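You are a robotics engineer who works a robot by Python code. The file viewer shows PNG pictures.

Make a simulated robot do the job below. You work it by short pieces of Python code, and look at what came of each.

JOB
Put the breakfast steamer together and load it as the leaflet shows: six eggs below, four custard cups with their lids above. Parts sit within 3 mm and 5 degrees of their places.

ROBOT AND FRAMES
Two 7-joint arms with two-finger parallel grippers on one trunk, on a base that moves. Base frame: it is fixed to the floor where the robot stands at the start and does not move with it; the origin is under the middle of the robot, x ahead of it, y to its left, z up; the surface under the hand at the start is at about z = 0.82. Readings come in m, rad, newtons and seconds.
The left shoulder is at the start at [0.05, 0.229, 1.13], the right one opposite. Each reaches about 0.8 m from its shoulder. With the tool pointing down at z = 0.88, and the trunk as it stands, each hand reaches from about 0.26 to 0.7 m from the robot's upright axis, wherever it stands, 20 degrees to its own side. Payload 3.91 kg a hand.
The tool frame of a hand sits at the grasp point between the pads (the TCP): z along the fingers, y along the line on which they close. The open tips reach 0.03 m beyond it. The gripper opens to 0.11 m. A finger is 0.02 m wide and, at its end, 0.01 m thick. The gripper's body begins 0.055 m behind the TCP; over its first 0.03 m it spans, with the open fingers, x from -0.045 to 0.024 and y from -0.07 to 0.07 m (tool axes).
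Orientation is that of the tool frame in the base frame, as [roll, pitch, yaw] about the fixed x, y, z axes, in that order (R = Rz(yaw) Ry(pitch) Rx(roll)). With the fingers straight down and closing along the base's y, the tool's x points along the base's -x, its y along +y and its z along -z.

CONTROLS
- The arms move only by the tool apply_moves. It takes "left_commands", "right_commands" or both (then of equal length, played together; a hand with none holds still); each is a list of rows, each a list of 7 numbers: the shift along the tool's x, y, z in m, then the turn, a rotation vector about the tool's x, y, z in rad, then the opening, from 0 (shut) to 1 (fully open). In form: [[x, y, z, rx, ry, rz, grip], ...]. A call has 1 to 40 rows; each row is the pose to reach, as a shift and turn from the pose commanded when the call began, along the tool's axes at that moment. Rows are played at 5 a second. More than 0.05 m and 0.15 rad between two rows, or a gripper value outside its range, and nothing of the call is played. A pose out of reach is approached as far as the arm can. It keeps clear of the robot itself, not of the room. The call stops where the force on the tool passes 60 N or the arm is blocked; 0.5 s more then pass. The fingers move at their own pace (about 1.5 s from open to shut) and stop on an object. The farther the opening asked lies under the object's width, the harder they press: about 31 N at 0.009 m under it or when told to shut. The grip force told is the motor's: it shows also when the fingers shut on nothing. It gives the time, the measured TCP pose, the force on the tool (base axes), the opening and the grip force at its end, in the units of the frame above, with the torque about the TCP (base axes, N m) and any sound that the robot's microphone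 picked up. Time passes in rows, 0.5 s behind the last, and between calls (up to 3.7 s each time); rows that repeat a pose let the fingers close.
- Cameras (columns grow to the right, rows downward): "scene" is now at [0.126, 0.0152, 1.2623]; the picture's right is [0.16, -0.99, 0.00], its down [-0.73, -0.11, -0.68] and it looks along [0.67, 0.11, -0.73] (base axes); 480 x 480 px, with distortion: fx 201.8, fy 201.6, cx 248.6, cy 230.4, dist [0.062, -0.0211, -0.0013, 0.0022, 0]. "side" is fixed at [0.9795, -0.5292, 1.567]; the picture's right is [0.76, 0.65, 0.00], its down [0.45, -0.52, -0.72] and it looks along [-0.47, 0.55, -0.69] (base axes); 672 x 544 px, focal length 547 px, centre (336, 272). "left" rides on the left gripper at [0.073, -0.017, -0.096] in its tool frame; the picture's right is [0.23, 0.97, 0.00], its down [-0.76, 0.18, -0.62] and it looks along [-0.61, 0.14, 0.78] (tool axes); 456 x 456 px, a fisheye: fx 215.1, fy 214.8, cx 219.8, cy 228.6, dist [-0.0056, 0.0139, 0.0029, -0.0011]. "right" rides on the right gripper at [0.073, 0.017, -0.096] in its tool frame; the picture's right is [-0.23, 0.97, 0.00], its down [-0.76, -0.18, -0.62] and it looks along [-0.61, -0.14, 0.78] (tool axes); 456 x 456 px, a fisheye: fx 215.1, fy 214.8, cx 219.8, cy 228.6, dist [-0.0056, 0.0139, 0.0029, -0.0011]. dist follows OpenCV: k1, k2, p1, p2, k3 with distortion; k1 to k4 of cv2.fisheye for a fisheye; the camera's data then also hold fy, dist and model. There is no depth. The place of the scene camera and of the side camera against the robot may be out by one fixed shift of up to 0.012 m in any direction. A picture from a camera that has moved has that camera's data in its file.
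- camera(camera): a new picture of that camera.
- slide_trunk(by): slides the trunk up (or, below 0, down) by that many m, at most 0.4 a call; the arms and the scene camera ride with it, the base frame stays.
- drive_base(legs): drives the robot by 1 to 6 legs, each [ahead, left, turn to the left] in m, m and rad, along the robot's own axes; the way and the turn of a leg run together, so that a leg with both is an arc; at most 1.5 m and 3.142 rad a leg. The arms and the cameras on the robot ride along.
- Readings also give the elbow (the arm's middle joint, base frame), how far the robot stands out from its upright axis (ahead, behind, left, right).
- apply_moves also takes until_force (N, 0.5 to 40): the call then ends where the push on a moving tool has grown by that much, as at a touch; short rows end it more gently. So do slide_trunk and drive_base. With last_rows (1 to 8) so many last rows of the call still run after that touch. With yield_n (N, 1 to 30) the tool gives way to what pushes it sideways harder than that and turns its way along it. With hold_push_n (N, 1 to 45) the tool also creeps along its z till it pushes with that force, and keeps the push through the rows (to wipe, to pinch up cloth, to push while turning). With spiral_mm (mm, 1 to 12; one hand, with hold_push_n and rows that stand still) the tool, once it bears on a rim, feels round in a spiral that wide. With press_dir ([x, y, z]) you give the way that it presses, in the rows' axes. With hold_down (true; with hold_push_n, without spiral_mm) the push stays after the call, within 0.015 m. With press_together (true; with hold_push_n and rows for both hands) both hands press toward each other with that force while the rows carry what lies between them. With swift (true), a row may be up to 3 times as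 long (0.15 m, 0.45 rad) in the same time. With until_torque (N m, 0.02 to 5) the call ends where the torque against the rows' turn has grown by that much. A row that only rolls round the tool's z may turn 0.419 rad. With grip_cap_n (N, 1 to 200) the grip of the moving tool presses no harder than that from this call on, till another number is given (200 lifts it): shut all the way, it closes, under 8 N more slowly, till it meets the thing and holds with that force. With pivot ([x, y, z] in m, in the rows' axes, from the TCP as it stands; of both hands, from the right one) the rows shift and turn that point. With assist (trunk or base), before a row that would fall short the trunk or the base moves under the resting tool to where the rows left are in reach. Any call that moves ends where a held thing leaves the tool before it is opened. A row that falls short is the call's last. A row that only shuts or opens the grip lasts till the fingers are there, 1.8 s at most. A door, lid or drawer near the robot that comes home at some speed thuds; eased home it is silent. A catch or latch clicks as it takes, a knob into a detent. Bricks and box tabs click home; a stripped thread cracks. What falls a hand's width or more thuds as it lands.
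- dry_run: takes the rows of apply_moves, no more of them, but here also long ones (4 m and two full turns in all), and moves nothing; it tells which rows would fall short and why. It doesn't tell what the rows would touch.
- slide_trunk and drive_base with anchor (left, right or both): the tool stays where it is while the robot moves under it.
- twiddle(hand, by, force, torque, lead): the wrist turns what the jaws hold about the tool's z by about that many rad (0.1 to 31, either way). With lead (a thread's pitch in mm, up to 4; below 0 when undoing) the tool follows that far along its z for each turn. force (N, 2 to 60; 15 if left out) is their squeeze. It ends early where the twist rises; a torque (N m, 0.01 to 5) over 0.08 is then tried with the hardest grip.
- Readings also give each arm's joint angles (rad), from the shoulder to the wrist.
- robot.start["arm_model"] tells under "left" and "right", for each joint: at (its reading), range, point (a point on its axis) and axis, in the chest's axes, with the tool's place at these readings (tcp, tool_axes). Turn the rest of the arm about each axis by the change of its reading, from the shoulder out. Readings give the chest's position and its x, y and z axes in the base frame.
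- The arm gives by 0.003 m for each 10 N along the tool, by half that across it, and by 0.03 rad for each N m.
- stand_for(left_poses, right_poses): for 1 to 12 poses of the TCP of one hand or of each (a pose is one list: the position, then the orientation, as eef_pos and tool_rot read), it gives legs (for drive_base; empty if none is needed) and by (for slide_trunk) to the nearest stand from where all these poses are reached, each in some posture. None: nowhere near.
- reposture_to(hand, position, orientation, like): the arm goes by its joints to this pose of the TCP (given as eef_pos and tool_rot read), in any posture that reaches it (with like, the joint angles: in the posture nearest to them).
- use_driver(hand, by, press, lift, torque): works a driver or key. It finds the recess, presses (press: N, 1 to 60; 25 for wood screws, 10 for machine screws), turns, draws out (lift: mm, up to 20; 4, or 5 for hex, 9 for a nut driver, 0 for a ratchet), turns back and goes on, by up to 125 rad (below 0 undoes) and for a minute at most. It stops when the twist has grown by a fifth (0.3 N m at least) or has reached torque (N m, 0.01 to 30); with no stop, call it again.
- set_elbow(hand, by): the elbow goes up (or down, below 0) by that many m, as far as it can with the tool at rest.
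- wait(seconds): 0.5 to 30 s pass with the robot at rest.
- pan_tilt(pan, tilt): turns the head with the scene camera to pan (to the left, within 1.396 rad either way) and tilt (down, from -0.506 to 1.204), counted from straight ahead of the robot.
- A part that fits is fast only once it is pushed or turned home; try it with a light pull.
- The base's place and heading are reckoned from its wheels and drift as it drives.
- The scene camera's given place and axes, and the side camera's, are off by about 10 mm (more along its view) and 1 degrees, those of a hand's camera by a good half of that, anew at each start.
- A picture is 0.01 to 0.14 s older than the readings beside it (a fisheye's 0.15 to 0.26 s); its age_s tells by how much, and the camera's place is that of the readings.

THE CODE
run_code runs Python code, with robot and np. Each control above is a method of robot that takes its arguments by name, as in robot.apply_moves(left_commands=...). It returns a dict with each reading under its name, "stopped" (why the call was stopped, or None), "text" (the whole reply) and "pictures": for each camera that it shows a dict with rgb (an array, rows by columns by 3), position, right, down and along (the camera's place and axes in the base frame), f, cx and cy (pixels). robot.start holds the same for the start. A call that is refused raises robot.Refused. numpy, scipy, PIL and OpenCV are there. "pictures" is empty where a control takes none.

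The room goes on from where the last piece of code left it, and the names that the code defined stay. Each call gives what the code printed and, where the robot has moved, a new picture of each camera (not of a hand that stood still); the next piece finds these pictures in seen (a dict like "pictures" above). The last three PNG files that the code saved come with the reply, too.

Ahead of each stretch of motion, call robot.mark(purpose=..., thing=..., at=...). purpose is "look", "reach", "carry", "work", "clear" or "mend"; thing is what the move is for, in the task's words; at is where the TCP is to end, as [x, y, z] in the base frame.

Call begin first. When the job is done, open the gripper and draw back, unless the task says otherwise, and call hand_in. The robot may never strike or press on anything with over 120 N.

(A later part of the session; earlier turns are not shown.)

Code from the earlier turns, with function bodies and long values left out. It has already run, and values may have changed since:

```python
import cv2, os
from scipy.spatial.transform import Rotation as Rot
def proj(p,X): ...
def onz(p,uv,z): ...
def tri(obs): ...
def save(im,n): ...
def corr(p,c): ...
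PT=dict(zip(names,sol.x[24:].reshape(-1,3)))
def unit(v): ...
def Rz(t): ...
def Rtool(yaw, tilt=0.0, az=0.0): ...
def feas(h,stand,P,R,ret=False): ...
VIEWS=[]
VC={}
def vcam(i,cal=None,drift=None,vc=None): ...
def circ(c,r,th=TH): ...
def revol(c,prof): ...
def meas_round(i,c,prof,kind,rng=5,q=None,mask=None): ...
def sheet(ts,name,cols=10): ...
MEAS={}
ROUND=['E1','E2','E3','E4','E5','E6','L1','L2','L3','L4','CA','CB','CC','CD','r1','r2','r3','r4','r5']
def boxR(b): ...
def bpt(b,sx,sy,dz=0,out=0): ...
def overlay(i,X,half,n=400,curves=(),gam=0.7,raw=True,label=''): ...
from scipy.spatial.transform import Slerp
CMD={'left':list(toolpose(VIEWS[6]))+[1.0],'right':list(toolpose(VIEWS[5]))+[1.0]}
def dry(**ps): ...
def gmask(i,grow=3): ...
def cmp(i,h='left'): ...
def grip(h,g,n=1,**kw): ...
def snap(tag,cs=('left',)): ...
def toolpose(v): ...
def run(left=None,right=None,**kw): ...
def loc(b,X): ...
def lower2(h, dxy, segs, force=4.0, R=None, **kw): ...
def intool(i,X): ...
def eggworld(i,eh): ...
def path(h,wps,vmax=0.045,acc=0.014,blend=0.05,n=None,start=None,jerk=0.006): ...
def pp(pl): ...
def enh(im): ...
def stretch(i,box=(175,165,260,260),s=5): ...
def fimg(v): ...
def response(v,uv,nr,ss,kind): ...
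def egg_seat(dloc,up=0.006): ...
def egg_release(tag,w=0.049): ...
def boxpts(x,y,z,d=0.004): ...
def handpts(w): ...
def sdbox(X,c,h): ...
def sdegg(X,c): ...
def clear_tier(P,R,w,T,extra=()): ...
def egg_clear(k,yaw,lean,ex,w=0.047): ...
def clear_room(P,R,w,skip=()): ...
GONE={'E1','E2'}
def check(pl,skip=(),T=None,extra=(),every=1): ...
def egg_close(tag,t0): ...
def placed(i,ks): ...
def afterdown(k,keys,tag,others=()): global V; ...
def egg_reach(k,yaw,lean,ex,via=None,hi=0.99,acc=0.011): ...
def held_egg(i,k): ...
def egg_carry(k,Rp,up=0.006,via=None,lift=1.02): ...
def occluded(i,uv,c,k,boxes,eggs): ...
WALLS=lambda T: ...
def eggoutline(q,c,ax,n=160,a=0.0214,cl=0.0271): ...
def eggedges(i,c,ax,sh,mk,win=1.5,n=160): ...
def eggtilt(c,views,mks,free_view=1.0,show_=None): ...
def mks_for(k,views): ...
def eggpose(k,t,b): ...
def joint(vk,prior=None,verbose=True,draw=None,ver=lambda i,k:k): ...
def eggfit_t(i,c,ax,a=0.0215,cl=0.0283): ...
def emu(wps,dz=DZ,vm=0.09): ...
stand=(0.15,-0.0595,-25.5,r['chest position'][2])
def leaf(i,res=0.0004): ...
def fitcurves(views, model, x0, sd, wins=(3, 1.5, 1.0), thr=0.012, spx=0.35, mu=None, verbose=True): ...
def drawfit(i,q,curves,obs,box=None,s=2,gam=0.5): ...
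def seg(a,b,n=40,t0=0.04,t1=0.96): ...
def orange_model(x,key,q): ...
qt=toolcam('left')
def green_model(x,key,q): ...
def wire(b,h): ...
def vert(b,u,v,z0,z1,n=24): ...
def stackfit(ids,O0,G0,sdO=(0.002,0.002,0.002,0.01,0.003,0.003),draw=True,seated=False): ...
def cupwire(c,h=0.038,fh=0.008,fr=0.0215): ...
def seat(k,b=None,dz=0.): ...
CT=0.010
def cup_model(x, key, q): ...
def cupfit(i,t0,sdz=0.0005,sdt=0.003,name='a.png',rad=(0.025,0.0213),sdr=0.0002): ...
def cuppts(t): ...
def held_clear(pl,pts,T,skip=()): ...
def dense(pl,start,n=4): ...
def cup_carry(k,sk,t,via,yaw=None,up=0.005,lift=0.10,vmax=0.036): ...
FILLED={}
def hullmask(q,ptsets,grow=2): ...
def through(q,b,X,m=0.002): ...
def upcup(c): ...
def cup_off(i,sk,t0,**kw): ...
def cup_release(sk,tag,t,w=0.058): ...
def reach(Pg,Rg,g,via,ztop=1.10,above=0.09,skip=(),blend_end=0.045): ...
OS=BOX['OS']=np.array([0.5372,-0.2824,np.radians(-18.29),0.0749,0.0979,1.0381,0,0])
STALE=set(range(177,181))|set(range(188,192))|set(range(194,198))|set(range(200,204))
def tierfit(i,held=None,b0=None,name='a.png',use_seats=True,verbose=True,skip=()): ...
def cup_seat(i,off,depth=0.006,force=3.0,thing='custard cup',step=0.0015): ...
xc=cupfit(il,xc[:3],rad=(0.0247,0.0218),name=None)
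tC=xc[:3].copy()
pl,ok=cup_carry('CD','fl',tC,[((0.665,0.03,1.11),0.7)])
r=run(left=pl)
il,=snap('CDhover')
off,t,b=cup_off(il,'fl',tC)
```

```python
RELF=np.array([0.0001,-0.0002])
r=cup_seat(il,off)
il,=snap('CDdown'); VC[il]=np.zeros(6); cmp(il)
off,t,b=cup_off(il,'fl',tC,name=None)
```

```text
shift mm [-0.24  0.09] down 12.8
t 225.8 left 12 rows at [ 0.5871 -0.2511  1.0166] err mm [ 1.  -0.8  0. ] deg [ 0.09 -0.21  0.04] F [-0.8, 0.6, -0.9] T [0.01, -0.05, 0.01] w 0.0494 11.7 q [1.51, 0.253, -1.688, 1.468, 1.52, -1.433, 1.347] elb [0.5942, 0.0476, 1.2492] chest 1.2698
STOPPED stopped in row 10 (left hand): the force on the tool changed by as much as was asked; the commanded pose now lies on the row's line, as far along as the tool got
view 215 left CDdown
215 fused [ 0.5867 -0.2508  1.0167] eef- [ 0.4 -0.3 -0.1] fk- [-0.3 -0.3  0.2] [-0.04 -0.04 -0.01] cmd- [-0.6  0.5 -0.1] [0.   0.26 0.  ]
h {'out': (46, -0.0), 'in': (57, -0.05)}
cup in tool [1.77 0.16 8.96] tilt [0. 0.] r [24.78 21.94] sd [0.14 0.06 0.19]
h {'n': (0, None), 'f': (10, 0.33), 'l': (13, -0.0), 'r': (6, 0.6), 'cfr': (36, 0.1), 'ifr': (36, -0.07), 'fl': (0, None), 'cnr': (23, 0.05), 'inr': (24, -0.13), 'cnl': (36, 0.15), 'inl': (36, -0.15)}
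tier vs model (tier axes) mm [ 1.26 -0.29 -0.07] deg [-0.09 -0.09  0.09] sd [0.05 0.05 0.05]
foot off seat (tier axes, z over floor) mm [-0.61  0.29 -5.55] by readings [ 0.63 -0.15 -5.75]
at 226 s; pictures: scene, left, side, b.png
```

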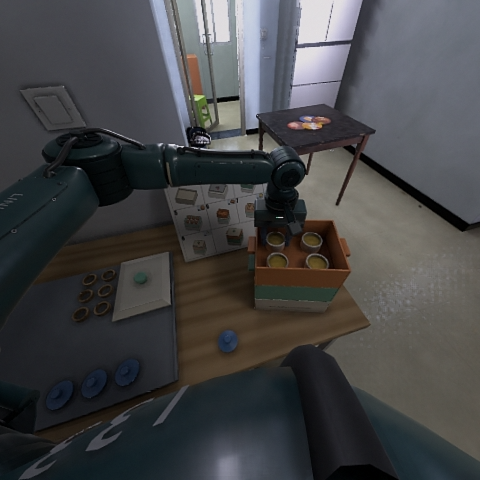

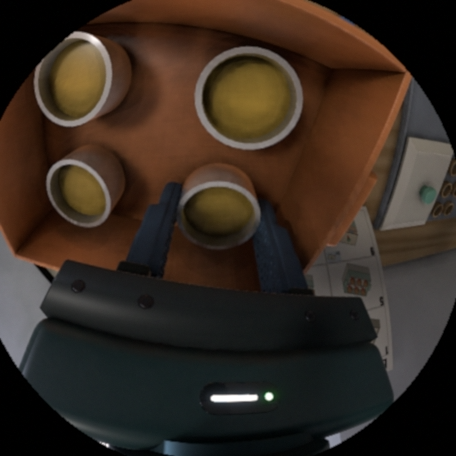

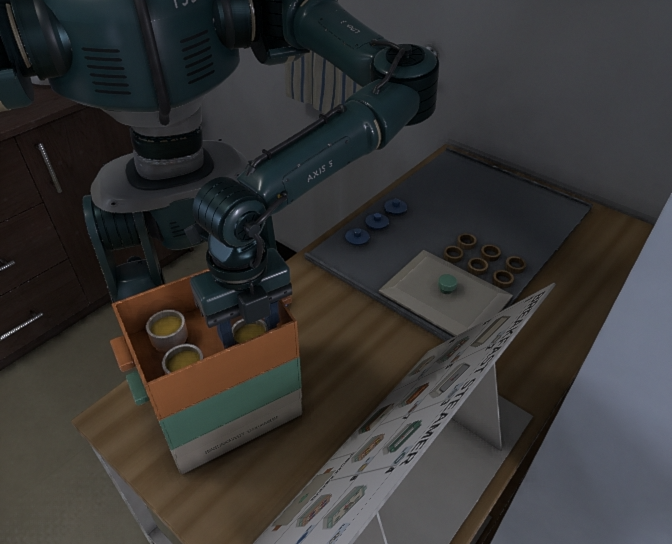

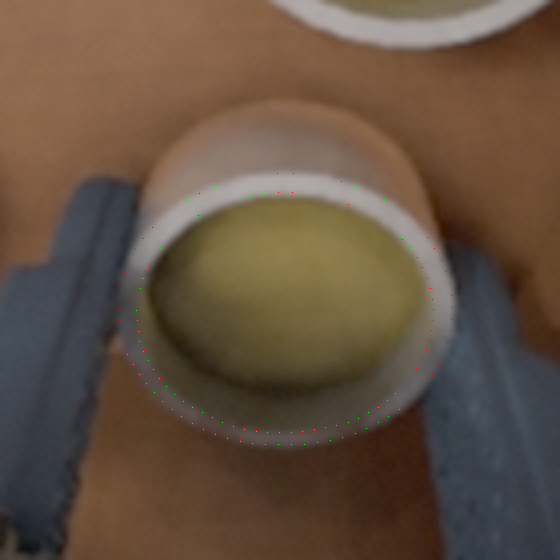

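```python
i=cup_release('fl','CDrel',t); iCDr=i
PT['Cfl']=FILLED['fl'].copy(); ROUND.append('Cfl')
for k in FILLED: print(k,((loc(OS,FILLED[k])-loc(OS,seat(k)))*1e3).round(1))
cand=[]
for i,v in enumerate(VIEWS):
    if v['cam']!='left' or i in STALE: continue
    q=vcam(i); gm=gmask(i,3)
    for k in ('L1','L2','L3','L4'):
        uv=proj(q,circ(PT[k],0.025)); d=PT[k]-q['position']; D=np.linalg.norm(d)
        if np.isfinite(uv).all() and (np.hypot(*(uv-[219.8,228.6]).T)<228).all() and (uv>2).all() and gm(uv).all() and D<0.3: cand.append((round(float(D),3),round(float(np.degrees(np.arcsin(-d[2]/D)))),i,k))
cand.sort(); print(cand)
sel=[c for c in cand if c[2] in (182,199,208,76,13,58)]
sheet([overlay(i,PT[k]+[0,0,0.004],0.036,330,[circ(PT[k],0.025)[::2]],gam=0.45,raw=False,label=k+' %d'%e) for d,e,i,k in sel[:12]],'a.png',4)
```

```text
t 226.3 left 1 rows at [ 0.5871 -0.2511  1.0166] err mm [ 1.  -0.8  0. ] deg [ 0.09 -0.21  0.04] F [1.1, 0.0, 0.0] T [-0.01, 0.0, 0.03] w 0.0584 0.0 q [1.51, 0.253, -1.688, 1.468, 1.52, -1.433, 1.346] elb [0.5942, 0.0476, 1.2492] chest 1.2699
['left_mean force: [-0.1, -0.07, 0.05]']
view 216 left CDrel
216 fused [ 0.5867 -0.2508  1.0167] eef- [ 0.4 -0.3 -0.1] fk- [-0.3 -0.2  0.2] [-0.04 -0.05 -0.05] cmd- [-0.7  0.5 -0.1] [-0.    0.25  0.02]
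h {'out': (60, 0.0), 'in': (65, -0.04)}
cup in tool [2.13 0.06 8.47] tilt [-0.1  0.3] r [24.72 21.85] sd [0.23 0.06 0.33]
tier vs model (tier axes) mm [ 1.27 -0.29 -0.01] deg [-0.1  -0.09  0.09] sd [0.05 0.05 0.05]
rim centre off seat mm [-1.11  0.16 32.89]
fr [-0.5  0.5 32.4]
nr [-0.1  0.8 32.2]
nl [-0.5 -0.7 32.9]
fl [-1.1  0.2 32.9]
[(0.141, 73, 207, 'L1'), (0.141, 73, 208, 'L1'), (0.143, 69, 181, 'L3'), (0.143, 69, 182, 'L3'), (0.145, 68, 198, 'L2'), (0.145, 68, 199, 'L2'), (0.169, 53, 76, 'L4'), (0.169, 54, 74, 'L4'), (0.172, 52, 207, 'L2'), (0.172, 52, 208, 'L2'), (0.18, 48, 198, 'L3'), (0.18, 49, 199, 'L3'), (0.22, 38, 208, 'L3'), (0.221, 38, 207, 'L3'), (0.253, 64, 128, 'L4'), (0.253, 64, 131, 'L4'), (0.253, 64, 133, 'L4'), (0.256, 64, 126, 'L4'), (0.283, 49, 68, 'L4'), (0.283, 49, 70, 'L4'), (0.286, 49, 63, 'L4'), (0.287, 49, 64, 'L4'), (0.289, 50, 61, 'L4'), (0.3, 42, 93, 'L4')]
at 226 s; pictures: scene, left, side, b.png, a.png
```

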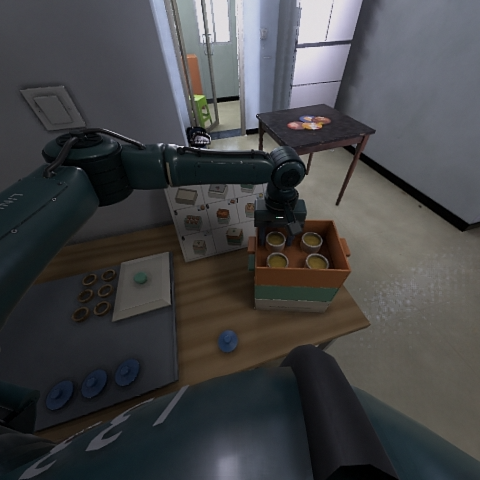

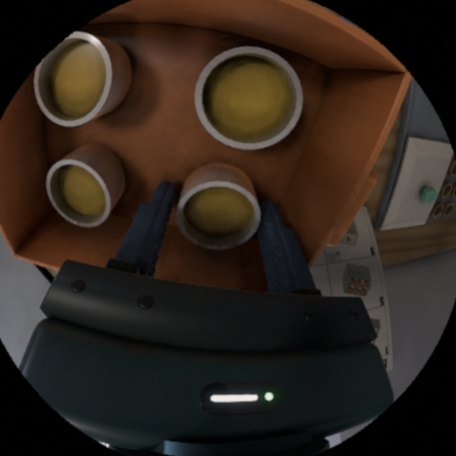

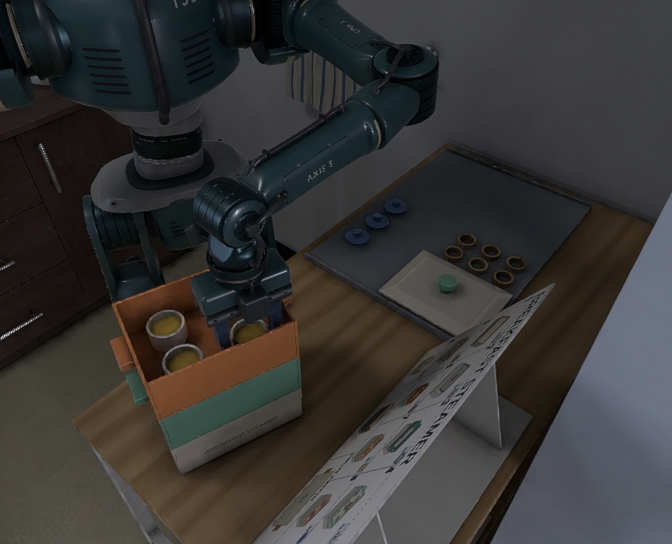

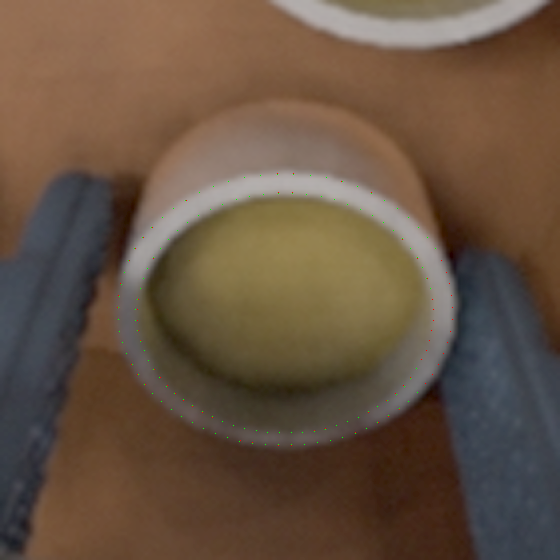

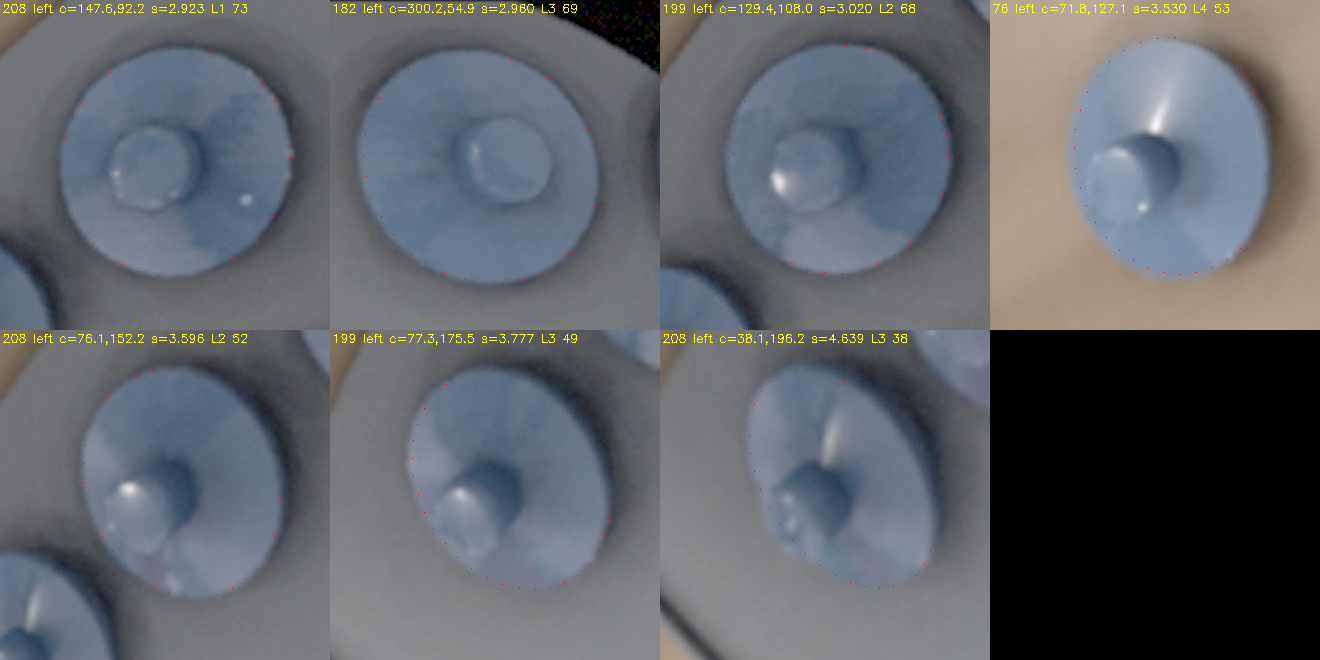

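```python
ims=[]
for i,k in ((76,'L4'),(199,'L3'),(208,'L2'),(208,'L3'),(182,'L3'),(208,'L1')):
    m=meas_round(i,PT[k],[(0.0254,-0.001),(0.0254,0.001)],'edge',rng=3); c=onz(vcam(i),m['uv'],PT[k][2]); print(i,k,c,((c-PT[k])*1e3).round(1),round(m['scale'],3),round(m['inl'],2))
    ims.append(overlay(i,c+[0,0,0.006],0.022,440,[circ(c,0.0254),circ(c+[0,0,0.0035],0.008)[::2],circ(c+[0,0,0.0135],0.008)[::2]],gam=0.45,raw=False,label=k))
ims=[cv2.cvtColor(cv2.createCLAHE(2.0,(2,2)).apply(cv2.cvtColor(a,cv2.COLOR_RGB2GRAY)),cv2.COLOR_GRAY2RGB)*(a[...,1:2]>5)+a*(a[...,1:2]<=5) for a in ims]
sheet([a.astype(np.uint8) for a in ims],'a.png',3)
```

```text
76 L4 [ 0.4375 -0.0779  0.8263] [-0. -2.  0.] 0.969 0.7
199 L3 [0.438  0.1577 0.8369] [-0.9 -1.6  0. ] 0.981 0.53
208 L2 [0.4374 0.2265 0.8372] [ 0.  -0.6  0. ] 0.969 0.62
208 L3 [0.4383 0.1571 0.8369] [-0.6 -2.3  0. ] 0.989 0.6
182 L3 [0.4387 0.1584 0.8369] [-0.2 -1.   0. ] 0.974 1.0
208 L1 [0.4363 0.2951 0.8372] [-0.2  0.   0. ] 0.97 0.98
at 226 s; pictures: a.png
```

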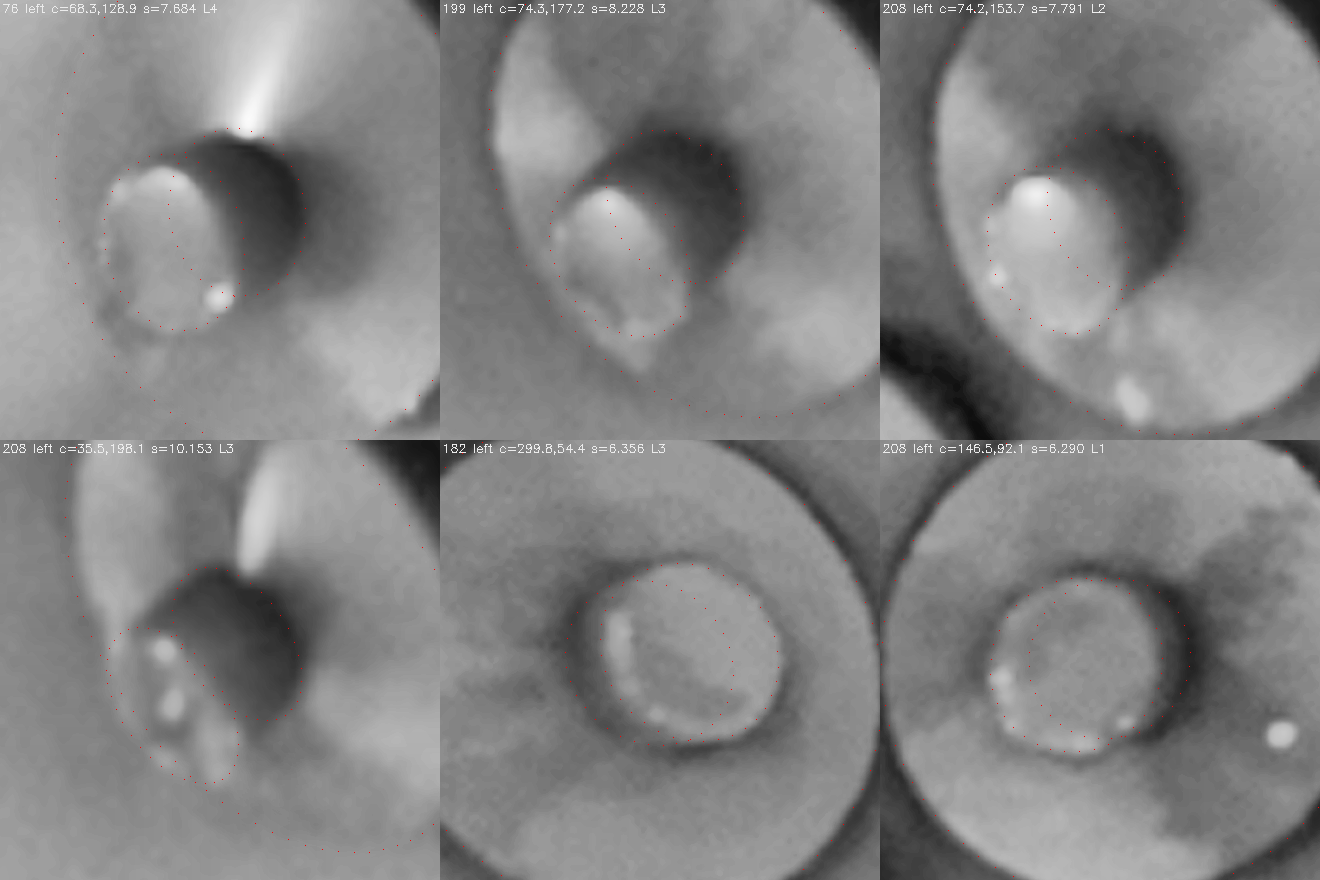

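```python
def sil(q,X,n=72):
    uv=proj(q,X); from scipy.spatial import ConvexHull
    p=uv[ConvexHull(uv).vertices]; c=p.mean(0); a=np.arctan2(*(p-c).T[::-1]); o=np.argsort(a); a=a[o]; rr=np.linalg.norm(p-c,axis=1)[o]
    th=np.linspace(-np.pi,np.pi,n,endpoint=False); c0=proj(q,X.mean(0)); d=p-c0; a=np.arctan2(d[:,1],d[:,0]); o=np.argsort(a)
    r=np.interp(th,a[o],np.linalg.norm(d,axis=1)[o],period=2*np.pi); return c0+r[:,None]*np.c_[np.cos(th),np.sin(th)]
TH=np.linspace(0,2*np.pi,180,endpoint=False)
def disc(c,r,th,R=np.eye(3)): return np.vstack([circ([0,0,s*th/2],r,TH) for s in(-1,1)])@R.T+c
vk={182:['L3','L2'],199:['L1','L2','L3'],208:['L1','L2','L3']}; ks=['L1','L2','L3']; vl=list(vk); q0={i:vcam(i) for i in vl}
def lm(x,key,q): return [(k,sil(q,disc(np.r_[x[2*ks.index(k):][:2],x[6]],x[7],x[8])),'edge') for k in vk[key]]+[(k,circ(PT[k]+np.r_[x[27+2*n:29+2*n],0],0.0247),'edge') for n,k in enumerate(('CA','CB')) if (key,k) in ((182,'CB'),(199,'CA'),(208,'CA'))]
x0=np.r_[PT['L1'][:2],PT['L2'][:2],PT['L3'][:2]-[0,0.0007],0.8375,0.0247,0.002,np.zeros(22)]
x,sg,obs=fitcurves({i:(i,(lambda x,n=n,i=i:corr(q0[i],x[9+6*n:15+6*n])),gmask(i,2)) for n,i in enumerate(vl)},lm,x0,np.r_[[0.002]*6,0.002,0.0005,0.001,np.tile([0.0005]*3+[0.001]*3,3),[0.0007]*4],wins=(2.5,1.5,1.0),thr=0.006)
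print(x[:9],(sg[:9]*1e3).round(2))
for n,k in enumerate(ks): PT[k]=np.r_[x[2*n:2*n+2],x[6]]
LR,LT=x[7],x[8]
for i in (76,70,133,209,214,204,205,210):
    m=meas_round(i,PT['L4'],[(LR,-LT/2),(LR,LT/2)],'edge',rng=3)
    if m: MEAS[('x',i)]=m; print(i,onz(vcam(i),m['uv'],x[6]-0.010),round(m['scale'],3),round(m['inl'],2))
print(tri([(vcam(i),MEAS[('x',i)]['uv']) for i in (76,70,133,209,204,205,210)]))
for k in [k for k in MEAS if k[0]=='x']: del MEAS[k]
```

```text
182 {'L3': (72, -0.0), 'L2': (28, 0.02), 'CB': (72, 0.07)}
199 {'L1': (53, -0.05), 'L2': (72, 0.0), 'L3': (72, 0.05), 'CA': (70, 0.05)}
208 {'L1': (72, -0.0), 'L2': (72, 0.1), 'L3': (63, -0.01), 'CA': (46, 0.03)}
[0.4363 0.2948 0.4374 0.227  0.4386 0.1591 0.8367 0.0248 0.    ] [0.26 0.28 0.26 0.25 0.26 0.3  0.27 0.06 0.15]
76 [ 0.4375 -0.0773  0.8267] 1.005 0.98
70 [ 0.4369 -0.0758  0.8267] 1.009 1.0
133 [ 0.4372 -0.0757  0.8267] 1.005 1.0
209 [ 0.4372 -0.0764  0.8267] 0.996 1.0
214 [ 0.4357 -0.0747  0.8267] 0.99 0.57
204 [ 0.4374 -0.0755  0.8267] 0.993 1.0
205 [ 0.437  -0.0745  0.8267] 0.999 1.0
210 [ 0.4371 -0.076   0.8267] 1.0 0.98
(array([ 0.4372, -0.0764,  0.8279]), [array([-0.2, -0.4]), array([0.2, 0.4]), array([-0.3, -0.1]), array([0.3, 0. ]), array([ 0. , -0.1]), array([-0.5,  0.1]), array([0.1, 0.1])])
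at 226 s; pictures: none, as the robot has not moved
```

```python
PT['L4']=np.array([0.4372,-0.0762,0.8271]); LTZ=0.0357
STACK=[('stack',(0,0,-0.145),(0.075,0.098,0.075)),('hl',(0,0.105,-0.055),(0.027,0.01,0.05)),('hr',(0,-0.105,-0.055),(0.027,0.01,0.05))]
def clear_room(P,R,w,skip=()):
    f,b=handpts(w); X=np.vstack([f,b])@R.T+P; o={}
    o['backwall']=float((0.93-0.03*(X[:,1]-0.06)-X[:,0]).min()); o['leftwall']=float((0.62-X[:,1]).min())
    tl=np.array([0.8657,0.0163,1.082]); bl=np.array([0.7235,0.0162,0.82]); ey=unit(tl-bl); ex=unit([0.022,-1,0]); ez=np.cross(ex,ey); Lc=(X-bl)@np.array([ex,ey,ez]).T; H=np.linalg.norm(tl-bl)
    o['leaflet']=float(sdbox(Lc,np.array([0.213,H/2,0]),np.array([0.213,H/2,0.003])).min())
    for k in PT:
        if k in skip or k in GONE or k not in ROUND: continue
        rr=np.hypot(*(X[:,:2]-PT[k][:2]).T); z=X[:,2]-PT[k][2]
        if k[0]=='C': o[k]=float(np.maximum(rr-0.025,z-0.001).min())
        if k[0]=='L': o[k]=float(min(np.maximum(rr-0.025,z-0.0035*np.clip((0.025-rr)/0.017,0,1)).min(),np.maximum(rr-0.008,z-0.0135).min()))
    if 'lid' not in GONE and 'lid' not in skip: o['biglid']=float(min(sdbox(X,np.array([0.666,0.138,0.838]),np.array([0.099,0.076,0.012])).min(),sdbox(X,np.array([0.666,0.139,0.855]),np.array([0.016,0.016,0.016])).min()))
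    o['table']=float(X[:,2].min()-0.8205)
    return o,X
def reach(Pg,Rg,g,via,ztop=1.10,above=(0,0,0.09),skip=(),blend_end=0.045,start=None):
    P0_,R0_,g0=start or CMD['left']; sl=Slerp([0,1],Rot.from_matrix([R0_,Rg]))
    wps=[(np.r_[P0_[:2],ztop+0.012],R0_,g0)]+[(np.array(v[0]),sl(v[1]).as_matrix(),g0+(g-g0)*v[1]) for v in via]+[(Pg+above,Rg,g),(Pg,Rg,g)]
    pl=path('left',wps,blend=[0.035]+[0.1]*len(via)+[blend_end],jerk=0.003); check(dense(pl,CMD['left'],3),T=OS,skip=skip,extra=STACK); rr=dry(left=pl); return pl,rr['text'].startswith('every row')
for k,via,ab in (('L3',[((0.575,-0.08,1.09),0.4),((0.535,0.13,0.95),0.85)],(0,0,0.03)),('L2',[((0.575,-0.06,1.09),0.4),((0.53,0.18,0.96),0.85)],(0,0,0.045)),('L1',[((0.575,-0.06,1.09),0.4),((0.53,0.22,0.98),0.85)],(0,0,0.06))):
    for yaw in (-30,-60):
        print(k,yaw); pl,ok=reach(PT[k]+[0,0,LTZ],Rtool(yaw),0.27,via,above=np.array(ab),blend_end=0.02)
print('L4'); pl,ok=reach(PT['L4']+[0,0,LTZ],Rtool(-45),0.27,[((0.48,-0.075,1.10),0.6)],above=np.array([0,0,0.11])); pp(pl)
```

```text
L3 -30
clear mm {'L3': (4, 56), 'Cfl': (4, 0), 'tier_l': (6, 0), 'tier_hl': (6, 0), 'L2': (17, 50), 'tier_stack': (21, 0), 'table': (22, 56)}
dry {'left': 19} every row is in reach
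L3 -60
clear mm {'L3': (4, 56), 'Cfl': (4, 0), 'tier_l': (6, 0), 'tier_hl': (6, 0), 'tier_stack': (21, 0), 'table': (22, 56), 'Cfr': (23, 0)}
dry {'left': 19} every row is in reach
L2 -30
clear mm {'L2': (4, 62), 'Cfl': (4, 0), 'tier_l': (6, 0), 'tier_hl': (6, 0), 'L1': (17, 55), 'L3': (17, 55), 'tier_stack': (21, 0)}
dry {'left': 21} every row is in reach
L2 -60
clear mm {'L2': (4, 62), 'Cfl': (4, 0), 'tier_l': (6, 0), 'tier_hl': (6, 0), 'tier_stack': (21, 0), 'table': (22, 62), 'Cfr': (23, 0)}
dry {'left': 21} every row is in reach
L1 -30
clear mm {'L1': (4, 65), 'Cfl': (4, 0), 'tier_l': (6, 0), 'tier_hl': (6, 0), 'L2': (17, 58), 'tier_stack': (21, 0), 'table': (22, 65)}
dry {'left': 22} every row is in reach
L1 -60
clear mm {'L1': (4, 65), 'Cfl': (4, 0), 'tier_l': (6, 0), 'tier_hl': (6, 0), 'tier_stack': (21, 0), 'table': (22, 65), 'Cfr': (23, 0)}
dry {'left': 22} every row is in reach
L4
clear mm {'L4': (4, 50), 'Cfl': (4, 0), 'tier_l': (6, 0), 'tier_hl': (6, 0), 'table': (12, 50), 'tier_stack': (21, 0), 'Cfr': (23, 0)}
dry {'left': 17} every row is in reach
[[  0.586  -0.25    1.023 -18.29    0.527]
 [  0.586  -0.25    1.043 -18.29    0.527]
 [  0.586  -0.25    1.075 -18.29    0.527]
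 [  0.575  -0.231   1.106 -19.996   0.511]
 [  0.553  -0.195   1.108 -23.34    0.479]
 [  0.531  -0.159   1.106 -26.649   0.447]
 [  0.508  -0.123   1.099 -29.767   0.417]
 [  0.484  -0.093   1.082 -33.679   0.379]
 [  0.463  -0.076   1.049 -38.272   0.335]
 [  0.45   -0.076   1.009 -41.681   0.302]
 [  0.441  -0.076   0.967 -45.      0.27 ]
 [  0.437  -0.076   0.926 -45.      0.27 ]
 [  0.437  -0.076   0.896 -45.      0.27 ]
 [  0.437  -0.076   0.878 -45.      0.27 ]
 [  0.437  -0.076   0.868 -45.      0.27 ]
 [  0.437  -0.076   0.864 -45.      0.27 ]
 [  0.437  -0.076   0.863 -45.      0.27 ]]
at 226 s; pictures: scene, side
```

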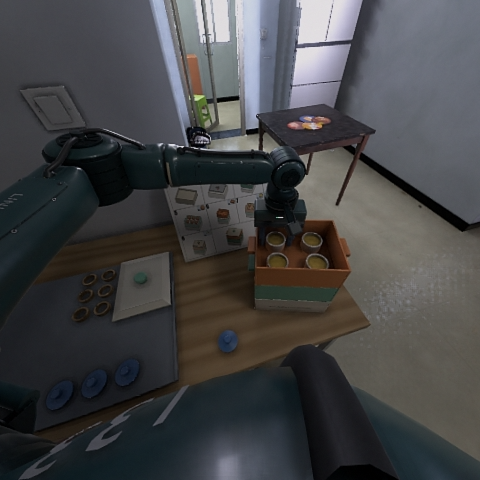

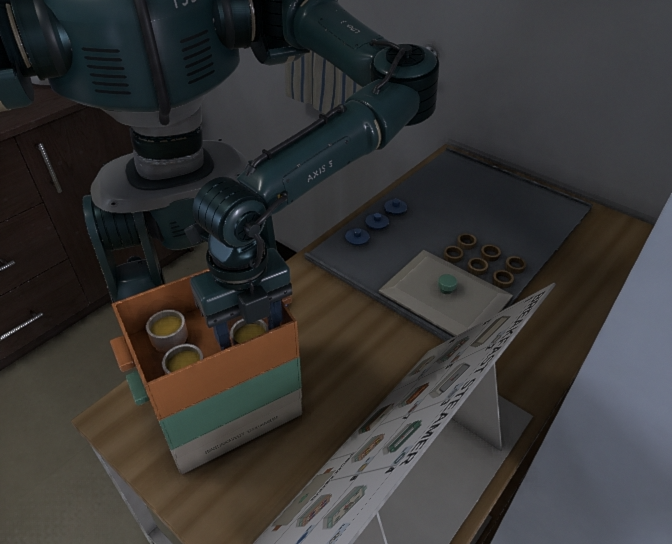

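```python
assert ok
robot.mark(purpose='reach',thing='cup lid',at=pl[-1][0].tolist())
r=run(left=pl)
def lid_model(x,key,q):
    R=Rot.from_rotvec([x[3],x[4],0]).as_matrix(); T=lambda P:P@R.T+x[:3]
    kn=T(np.vstack([circ([0,0,-0.003],0.008,TH),circ([0,0,-0.0128],0.008,TH),circ([0,0,-0.0138],0.007,TH)]))
    return [('edge',T(circ([0,0,0],x[5],TH[::2])),'edge')]+([('knob',sil(q,kn,40),'edge')] if key=='k' else [])
def lidfit(i,t0,sdz=0.0008,sdt=0.003,name='a.png',rng=6,r0=0.0248,sdr=0.0001):
    gm=gmask(i,2); t0=np.array(t0,float)
    m=meas_round(i,t0,[(r0,0)],'edge',rng=rng,q=qt,mask=gm); t=onz(qt,m['uv'],t0[2]) if m else t0
    x,sg,obs=fitcurves({'h':(i,lambda x:qt,gm)},lid_model,np.r_[t,0,0,r0],[0.002,0.002,sdz,sdt,sdt,sdr],wins=(1.5,1.2,1.0),thr=0.008)
    print('lid in tool',(x[:3]*1e3).round(2),'tilt',np.degrees(x[3:5]).round(1),'r',(x[5:]*1e3).round(2),'sd',(sg[:3]*1e3).round(2))
    c=proj(qt,x[:3])
    if name: save(drawfit(i,qt,lid_model(x,'k',qt),obs['h'],(c[0]-60,c[1]-55,c[0]+60,c[1]+55),5,0.5),name)
    return x
il,=snap('L4grasp'); VC[il]=np.zeros(6); cmp(il); print(intool(il,PT['L4'])*1e3)
xl=lidfit(il,intool(il,PT['L4']))
```

```text
t 230.0 left 17 rows at [ 0.4375 -0.075   0.8629] err mm [0.3 1.2 0.1] deg [-0.06 -0.19 -0.13] F [0.3, 0.8, 0.2] T [-0.01, 0.03, 0.01] w 0.0299 0.1 q [1.171, 0.597, -1.998, 2.135, 0.908, -1.248, 1.382] elb [0.5821, 0.166, 1.1616] chest 1.2725
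view 217 left L4grasp
217 fused [ 0.4372 -0.0752  0.8633] eef- [ 0.3  0.2 -0.4] fk- [-0.8 -0.5  0.5] [0.03 0.06 0.01] cmd- [-0.  -1.  -0.5] [-0.01  0.16  0.11]
[-0.6447 -0.8096 36.1906]
h {'edge': (50, -0.05)}
lid in tool [-0.71 -0.81 35.88] tilt [0.  0.1] r [24.83] sd [0.28 0.12 0.49]
at 230 s; pictures: scene, left, side, a.png
```

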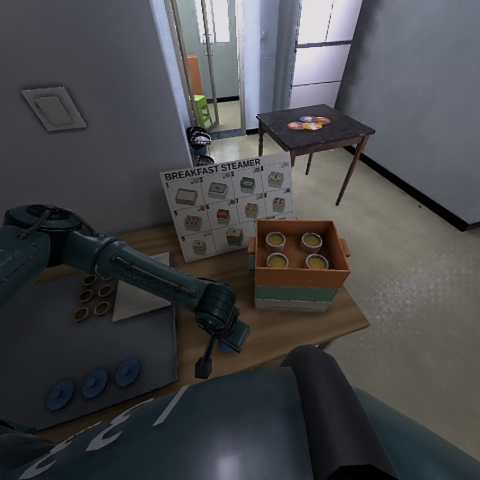

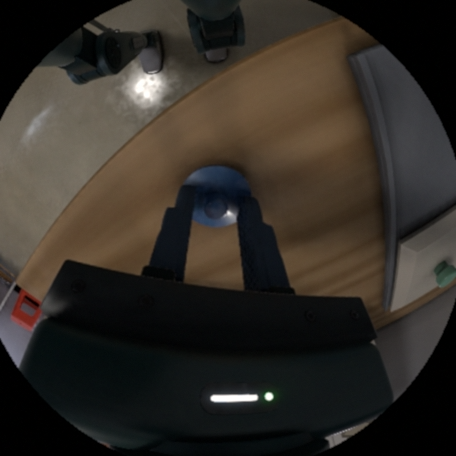

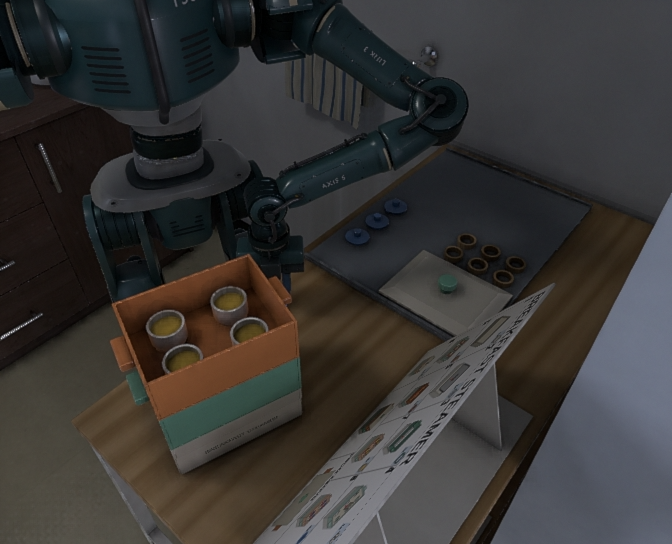

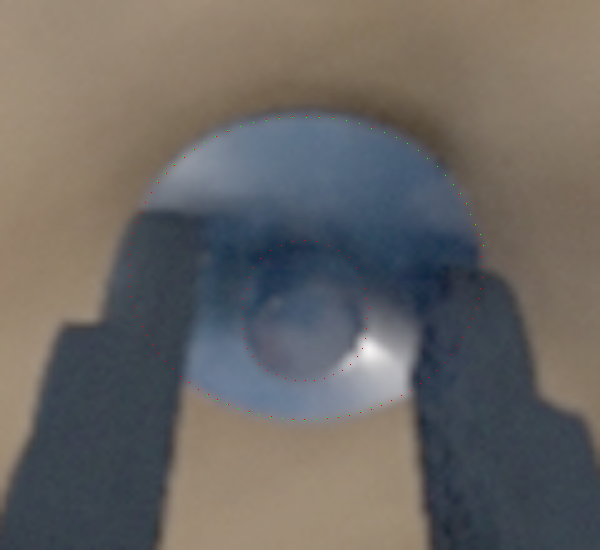

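```python
robot.mark(purpose='reach',thing='cup lid',at=CMD['left'][0].tolist())
r=grip('left',0.0,grip_cap_n=10)
il,=snap('L4held'); VC[il]=np.zeros(6); cmp(il)
xl=lidfit(il,np.r_[xl[0],0,0.036],sdz=0.0004); tL=xl[:3].copy()
def lidpts(t): return revol(t,[(0.0248,0),(0.0248,0.001),(0.021,0.0062),(0.012,0.0062),(0.016,-0.002),(0.008,-0.003),(0.008,-0.0135)])
def lid_carry(k,sk,t,via,yaw,up=0.0105,lift=(0,0,0.10),vmax=0.042,b0=0.05):
    Rp=Rtool(yaw); Ph=FILLED[sk]+[0,0,up]-Rp@t; P0_,R0_,_=CMD['left']
    top=np.r_[Ph[:2],1.125]; sl=Slerp([0,1],Rot.from_matrix([R0_,Rp]))
    wps=[(P0_+lift,R0_,0)]+[(np.array(v[0]),sl(v[1]).as_matrix(),0) for v in via]+[(top,Rp,0),(Ph,Rp,0)]
    pl=path('left',wps,vmax=vmax,acc=0.012,blend=[b0]+[0.1]*len(via)+[0.035],jerk=0.003)
    dp=dense(pl,CMD['left'],3); held_clear(dp,lidpts(t),OS,(k,)); check([(p[0],p[1],0.15) for p in dp],skip=(k,),T=OS,extra=STACK); rr=dry(left=pl); return pl,rr['text'].startswith('every row')
pl,ok=lid_carry('L4','fr',tL,[((0.475,-0.105,1.115),0.6)],-25,lift=np.array([0,0,0.13])); pp(pl)
```

```text
t 231.7 left 1 rows at [ 0.4374 -0.075   0.8629] err mm [0.2 1.2 0.1] deg [-0.06 -0.19 -0.13] F [-0.6, -0.1, 0.0] T [-0.01, 0.0, 0.0] w 0.0154 9.6 q [1.171, 0.597, -1.998, 2.135, 0.906, -1.248, 1.382] elb [0.584, 0.1663, 1.1594] chest 1.2725
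['left_mean force: [0.01, -0.18, 0.18]']
view 218 left L4held
218 fused [ 0.4373 -0.0752  0.8633] eef- [ 0.1  0.2 -0.4] fk- [-0.5 -0.6  0.5] [-0.01  0.   -0.01] cmd- [-0.1 -1.  -0.5] [0.01 0.18 0.12]
h {'edge': (56, -0.05)}
lid in tool [-1.18  0.2  35.62] tilt [0. 0.] r [24.92] sd [0.2  0.08 0.34]
held clear mm {'Cfr': (4, 53), 'f': (12, 44), 'Cnr': (19, 47), 'r': (24, 44), 'n': (25, 24), 'l': (25, 24)}
clear mm {'table': (14, 0), 'Cfr': (15, 53), 'tier_f': (27, 45), 'tier_r': (30, 45), 'tier_hr': (32, 46), 'Cnr': (34, 44), 'tier_n': (39, 24)}
dry {'left': 18} every row is in reach
[[  0.437  -0.076   0.869 -45.      0.   ]
 [  0.437  -0.076   0.887 -45.      0.   ]
 [  0.437  -0.076   0.917 -45.      0.   ]
 [  0.438  -0.076   0.957 -45.      0.   ]
 [  0.442  -0.08    0.998 -44.062   0.   ]
 [  0.451  -0.087   1.038 -40.411   0.   ]
 [  0.464  -0.1     1.075 -35.765   0.   ]
 [  0.479  -0.128   1.1   -32.166   0.   ]
 [  0.494  -0.165   1.113 -30.693   0.   ]
 [  0.509  -0.203   1.119 -29.482   0.   ]
 [  0.522  -0.242   1.121 -28.251   0.   ]
 [  0.536  -0.281   1.123 -26.894   0.   ]
 [  0.549  -0.32    1.118 -25.49    0.   ]
 [  0.554  -0.336   1.092 -25.      0.   ]
 [  0.554  -0.336   1.071 -25.      0.   ]
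 [  0.554  -0.336   1.06  -25.      0.   ]
 [  0.554  -0.336   1.055 -25.      0.   ]
 [  0.554  -0.336   1.054 -25.      0.   ]]
at 232 s; pictures: scene, left, side, a.png
```

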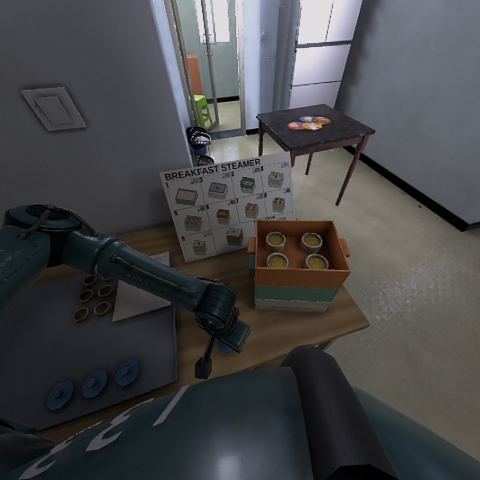

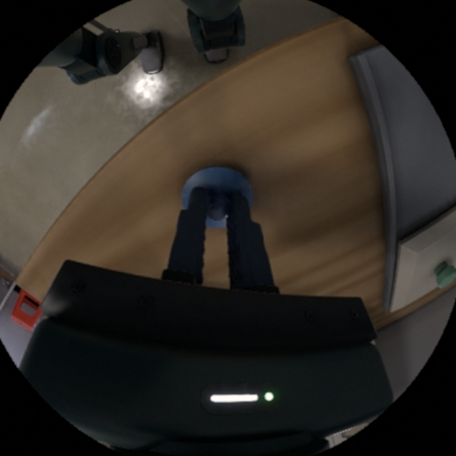

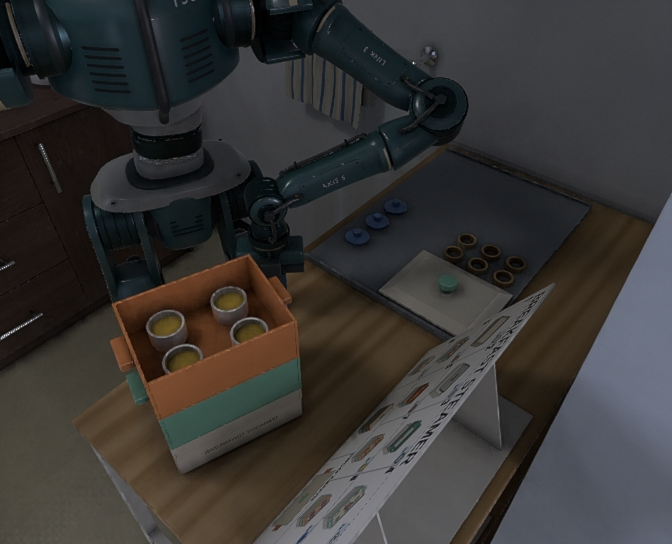

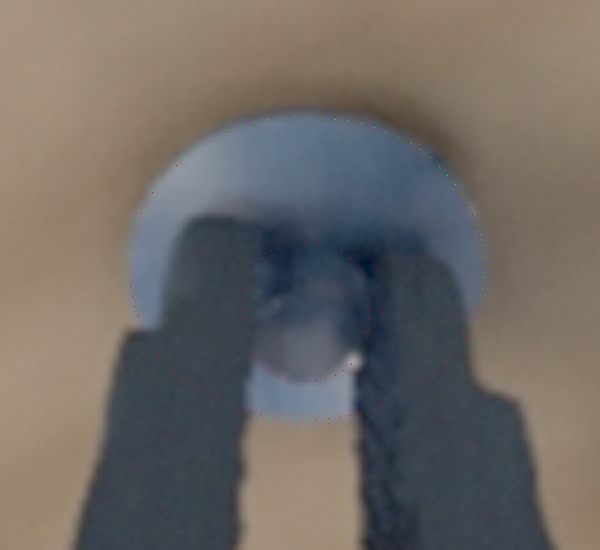

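```python
pl,ok=lid_carry('L4','fr',tL,[((0.47,-0.10,1.128),0.6)],-25,lift=np.array([0,0,0.13])); assert ok
robot.mark(purpose='carry',thing='cup lid',at=pl[-1][0].tolist())
r=run(left=pl); GONE.add('L4')
def lid_off(i,sk,t0,name='a.png',sdt=0.003,**kw):
    xl=lidfit(i,t0,sdz=0.0002,sdt=sdt,name=None,rng=3); t=xl[:3]
    b=tierfit(i,lidpts(t)[::2],name=name,**kw); c=eggworld(i,t); off=loc(b,c)-loc(OS,FILLED[sk]); print('lid edge centre off cup rim (tier axes) mm',(off*1e3).round(2),'by readings',((loc(OS,c)-loc(OS,FILLED[sk]))*1e3).round(2))
    cw=bpt(b,0,0)+boxR(b)@loc(OS,FILLED[sk])
    save(overlay(i,c,0.04,560,[circ(cw,0.0247),circ(cw,0.0218)[::2],lid_model(xl,'h',qt)[0][1][:0]],gam=0.55,raw=False),'b.png'); return off,t,b
il,=snap('L4hover'); VC[il]=np.zeros(6); cmp(il)
off,t,b=lid_off(il,'fr',tL)
```

```text
held clear mm {'Cfr': (4, 56), 'f': (12, 47), 'Cnr': (19, 49), 'r': (24, 47), 'n': (36, 25), 'l': (36, 25)}
clear mm {'table': (14, 0), 'Cfr': (15, 56), 'tier_f': (27, 48), 'tier_r': (30, 47), 'tier_hr': (32, 49), 'Cnr': (34, 47), 'Cfl': (45, 56)}
dry {'left': 19} every row is in reach
t 235.8 left 19 rows at [ 0.5547 -0.3364  1.0549] err mm [ 0.2 -0.4  0.9] deg [ 0.19 -0.09 -0.24] F [0.3, 0.5, -0.3] T [0.03, 0.01, 0.02] w 0.0154 8.4 q [1.539, -0.04, -1.623, 1.168, 1.562, -1.515, 1.215] elb [0.5613, -0.0394, 1.2607] chest 1.2726
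view 219 left L4hover
219 fused [ 0.5548 -0.3365  1.0542] eef- [-0.1  0.1  0.7] fk- [ 0.4  0.4 -0.4] [0.04 0.11 0.08] cmd- [-0.3  0.6 -0.1] [-0.17  0.09  0.18]
h {'edge': (55, 0.06)}
lid in tool [-1.08  0.1  35.61] tilt [0.  0.1] r [24.82] sd [0.13 0.08 0.19]
h {'n': (44, 0.1), 'f': (34, 0.1), 'l': (22, -0.6), 'r': (30, 0.26), 'cfr': (6, 0.12), 'ifr': (0, None), 'cfl': (36, 0.1), 'ifl': (36, -0.07), 'cnr': (36, 0.3), 'inr': (36, 0.0), 'cnl': (36, 0.15), 'inl': (36, -0.1)}
tier vs model (tier axes) mm [ 1.06 -0.62 -0.85] deg [-0.16  0.14  0.05] sd [0.05 0.05 0.08]
lid edge centre off cup rim (tier axes) mm [-0.52  0.32 11.49] by readings [ 0.41 -0.4  10.64]
at 236 s; pictures: scene, left, side, a.png, b.png
```

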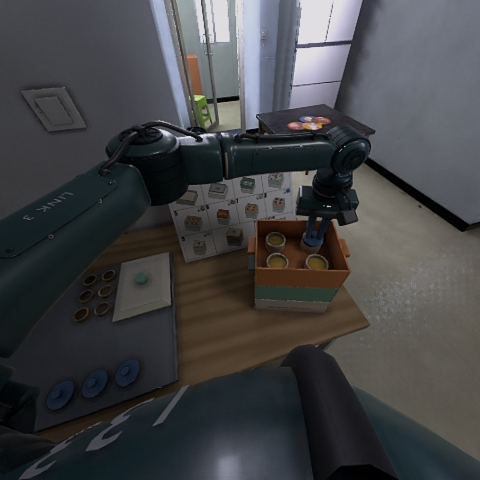

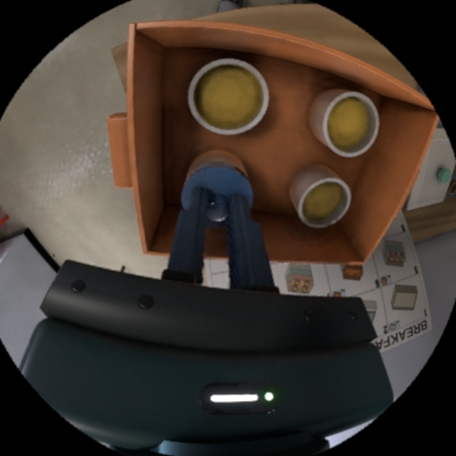

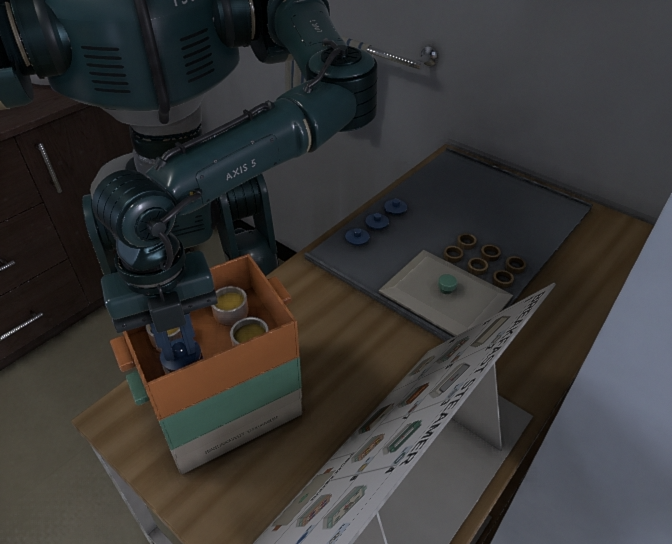

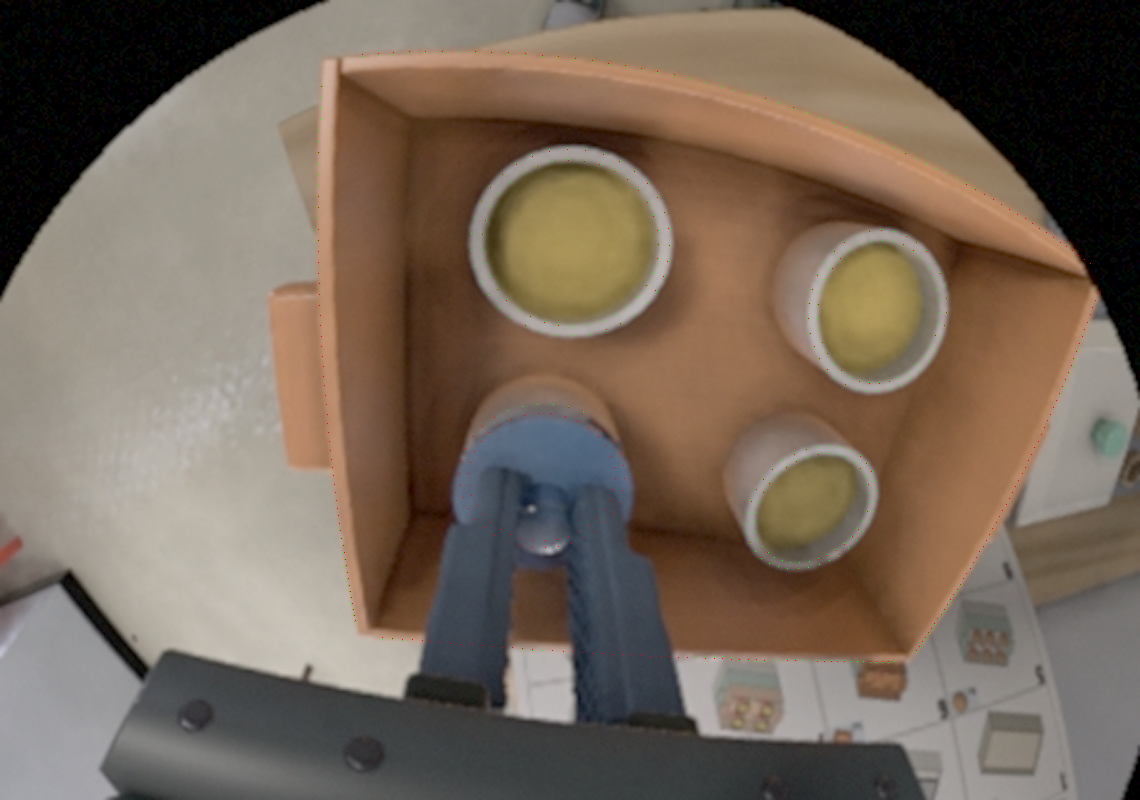

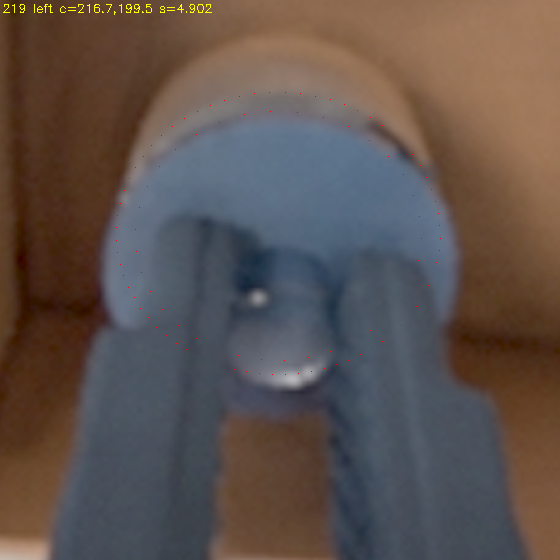

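```python
def lid_seat(i,off,force=3.0):
    P,R=toolpose(VIEWS[i]); rel=CMD['left'][0]-P
    d=-(Rz(OS[2])@[off[0],off[1],0])[:2]-0.3*rel[:2]; tot=off[2]-0.001
    print('shift mm',(d*1e3).round(2),'down',round(tot*1e3,1))
    robot.mark(purpose='carry',thing='cup lid',at=(CMD['left'][0]+[d[0],d[1],-tot]).tolist())
    return lower2('left',d,[(0.003,0.0015),(tot+0.0045,0.0014)],force=force)
r=lid_seat(il,off)
il,=snap('L4down'); VC[il]=np.zeros(6); cmp(il)
off,t,b=lid_off(il,'fr',tL,name=None,sdt=0.02,skip=('fr',))
```

```text
shift mm [ 0.5  -0.64] down 10.5
t 238.0 left 11 rows at [ 0.5549 -0.3375  1.0453] err mm [-0.1 -0.9  0. ] deg [ 0.08 -0.04 -0.24] F [-0.1, -0.6, 0.6] T [-0.02, 0.0, 0.01] w 0.0154 9.0 q [1.525, -0.042, -1.628, 1.161, 1.55, -1.503, 1.21] elb [0.5569, -0.0391, 1.2559] chest 1.2726
STOPPED stopped in row 8 (left hand): the force on the tool changed by as much as was asked; the commanded pose now lies on the row's line, as far along as the tool got
view 220 left L4down
220 fused [ 0.5554 -0.3369  1.0456] eef- [-0.5 -0.6 -0.3] fk- [0.7 0.1 0.7] [-0.03  0.02  0.05] cmd- [-0.4  0.3 -0.3] [-0.09  0.07  0.21]
h {'edge': (54, 0.02)}
lid in tool [-0.89  0.17 35.61] tilt [ 1.5 -0.5] r [24.82] sd [0.14 0.07 0.19]
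h {'n': (36, 0.12), 'f': (34, 0.04), 'l': (19, -0.67), 'r': (30, 0.15), 'cfl': (36, 0.09), 'ifl': (35, -0.04), 'cnr': (36, 0.29), 'inr': (36, 0.04), 'cnl': (36, 0.15), 'inl': (36, -0.04)}
tier vs model (tier axes) mm [ 0.91 -0.65 -0.26] deg [-0.22  0.01 -0.03] sd [0.04 0.05 0.07]
lid edge centre off cup rim (tier axes) mm [0.18 0.23 2.35] by readings [ 0.92 -0.55  2.09]
at 238 s; pictures: scene, left, side, b.png
```

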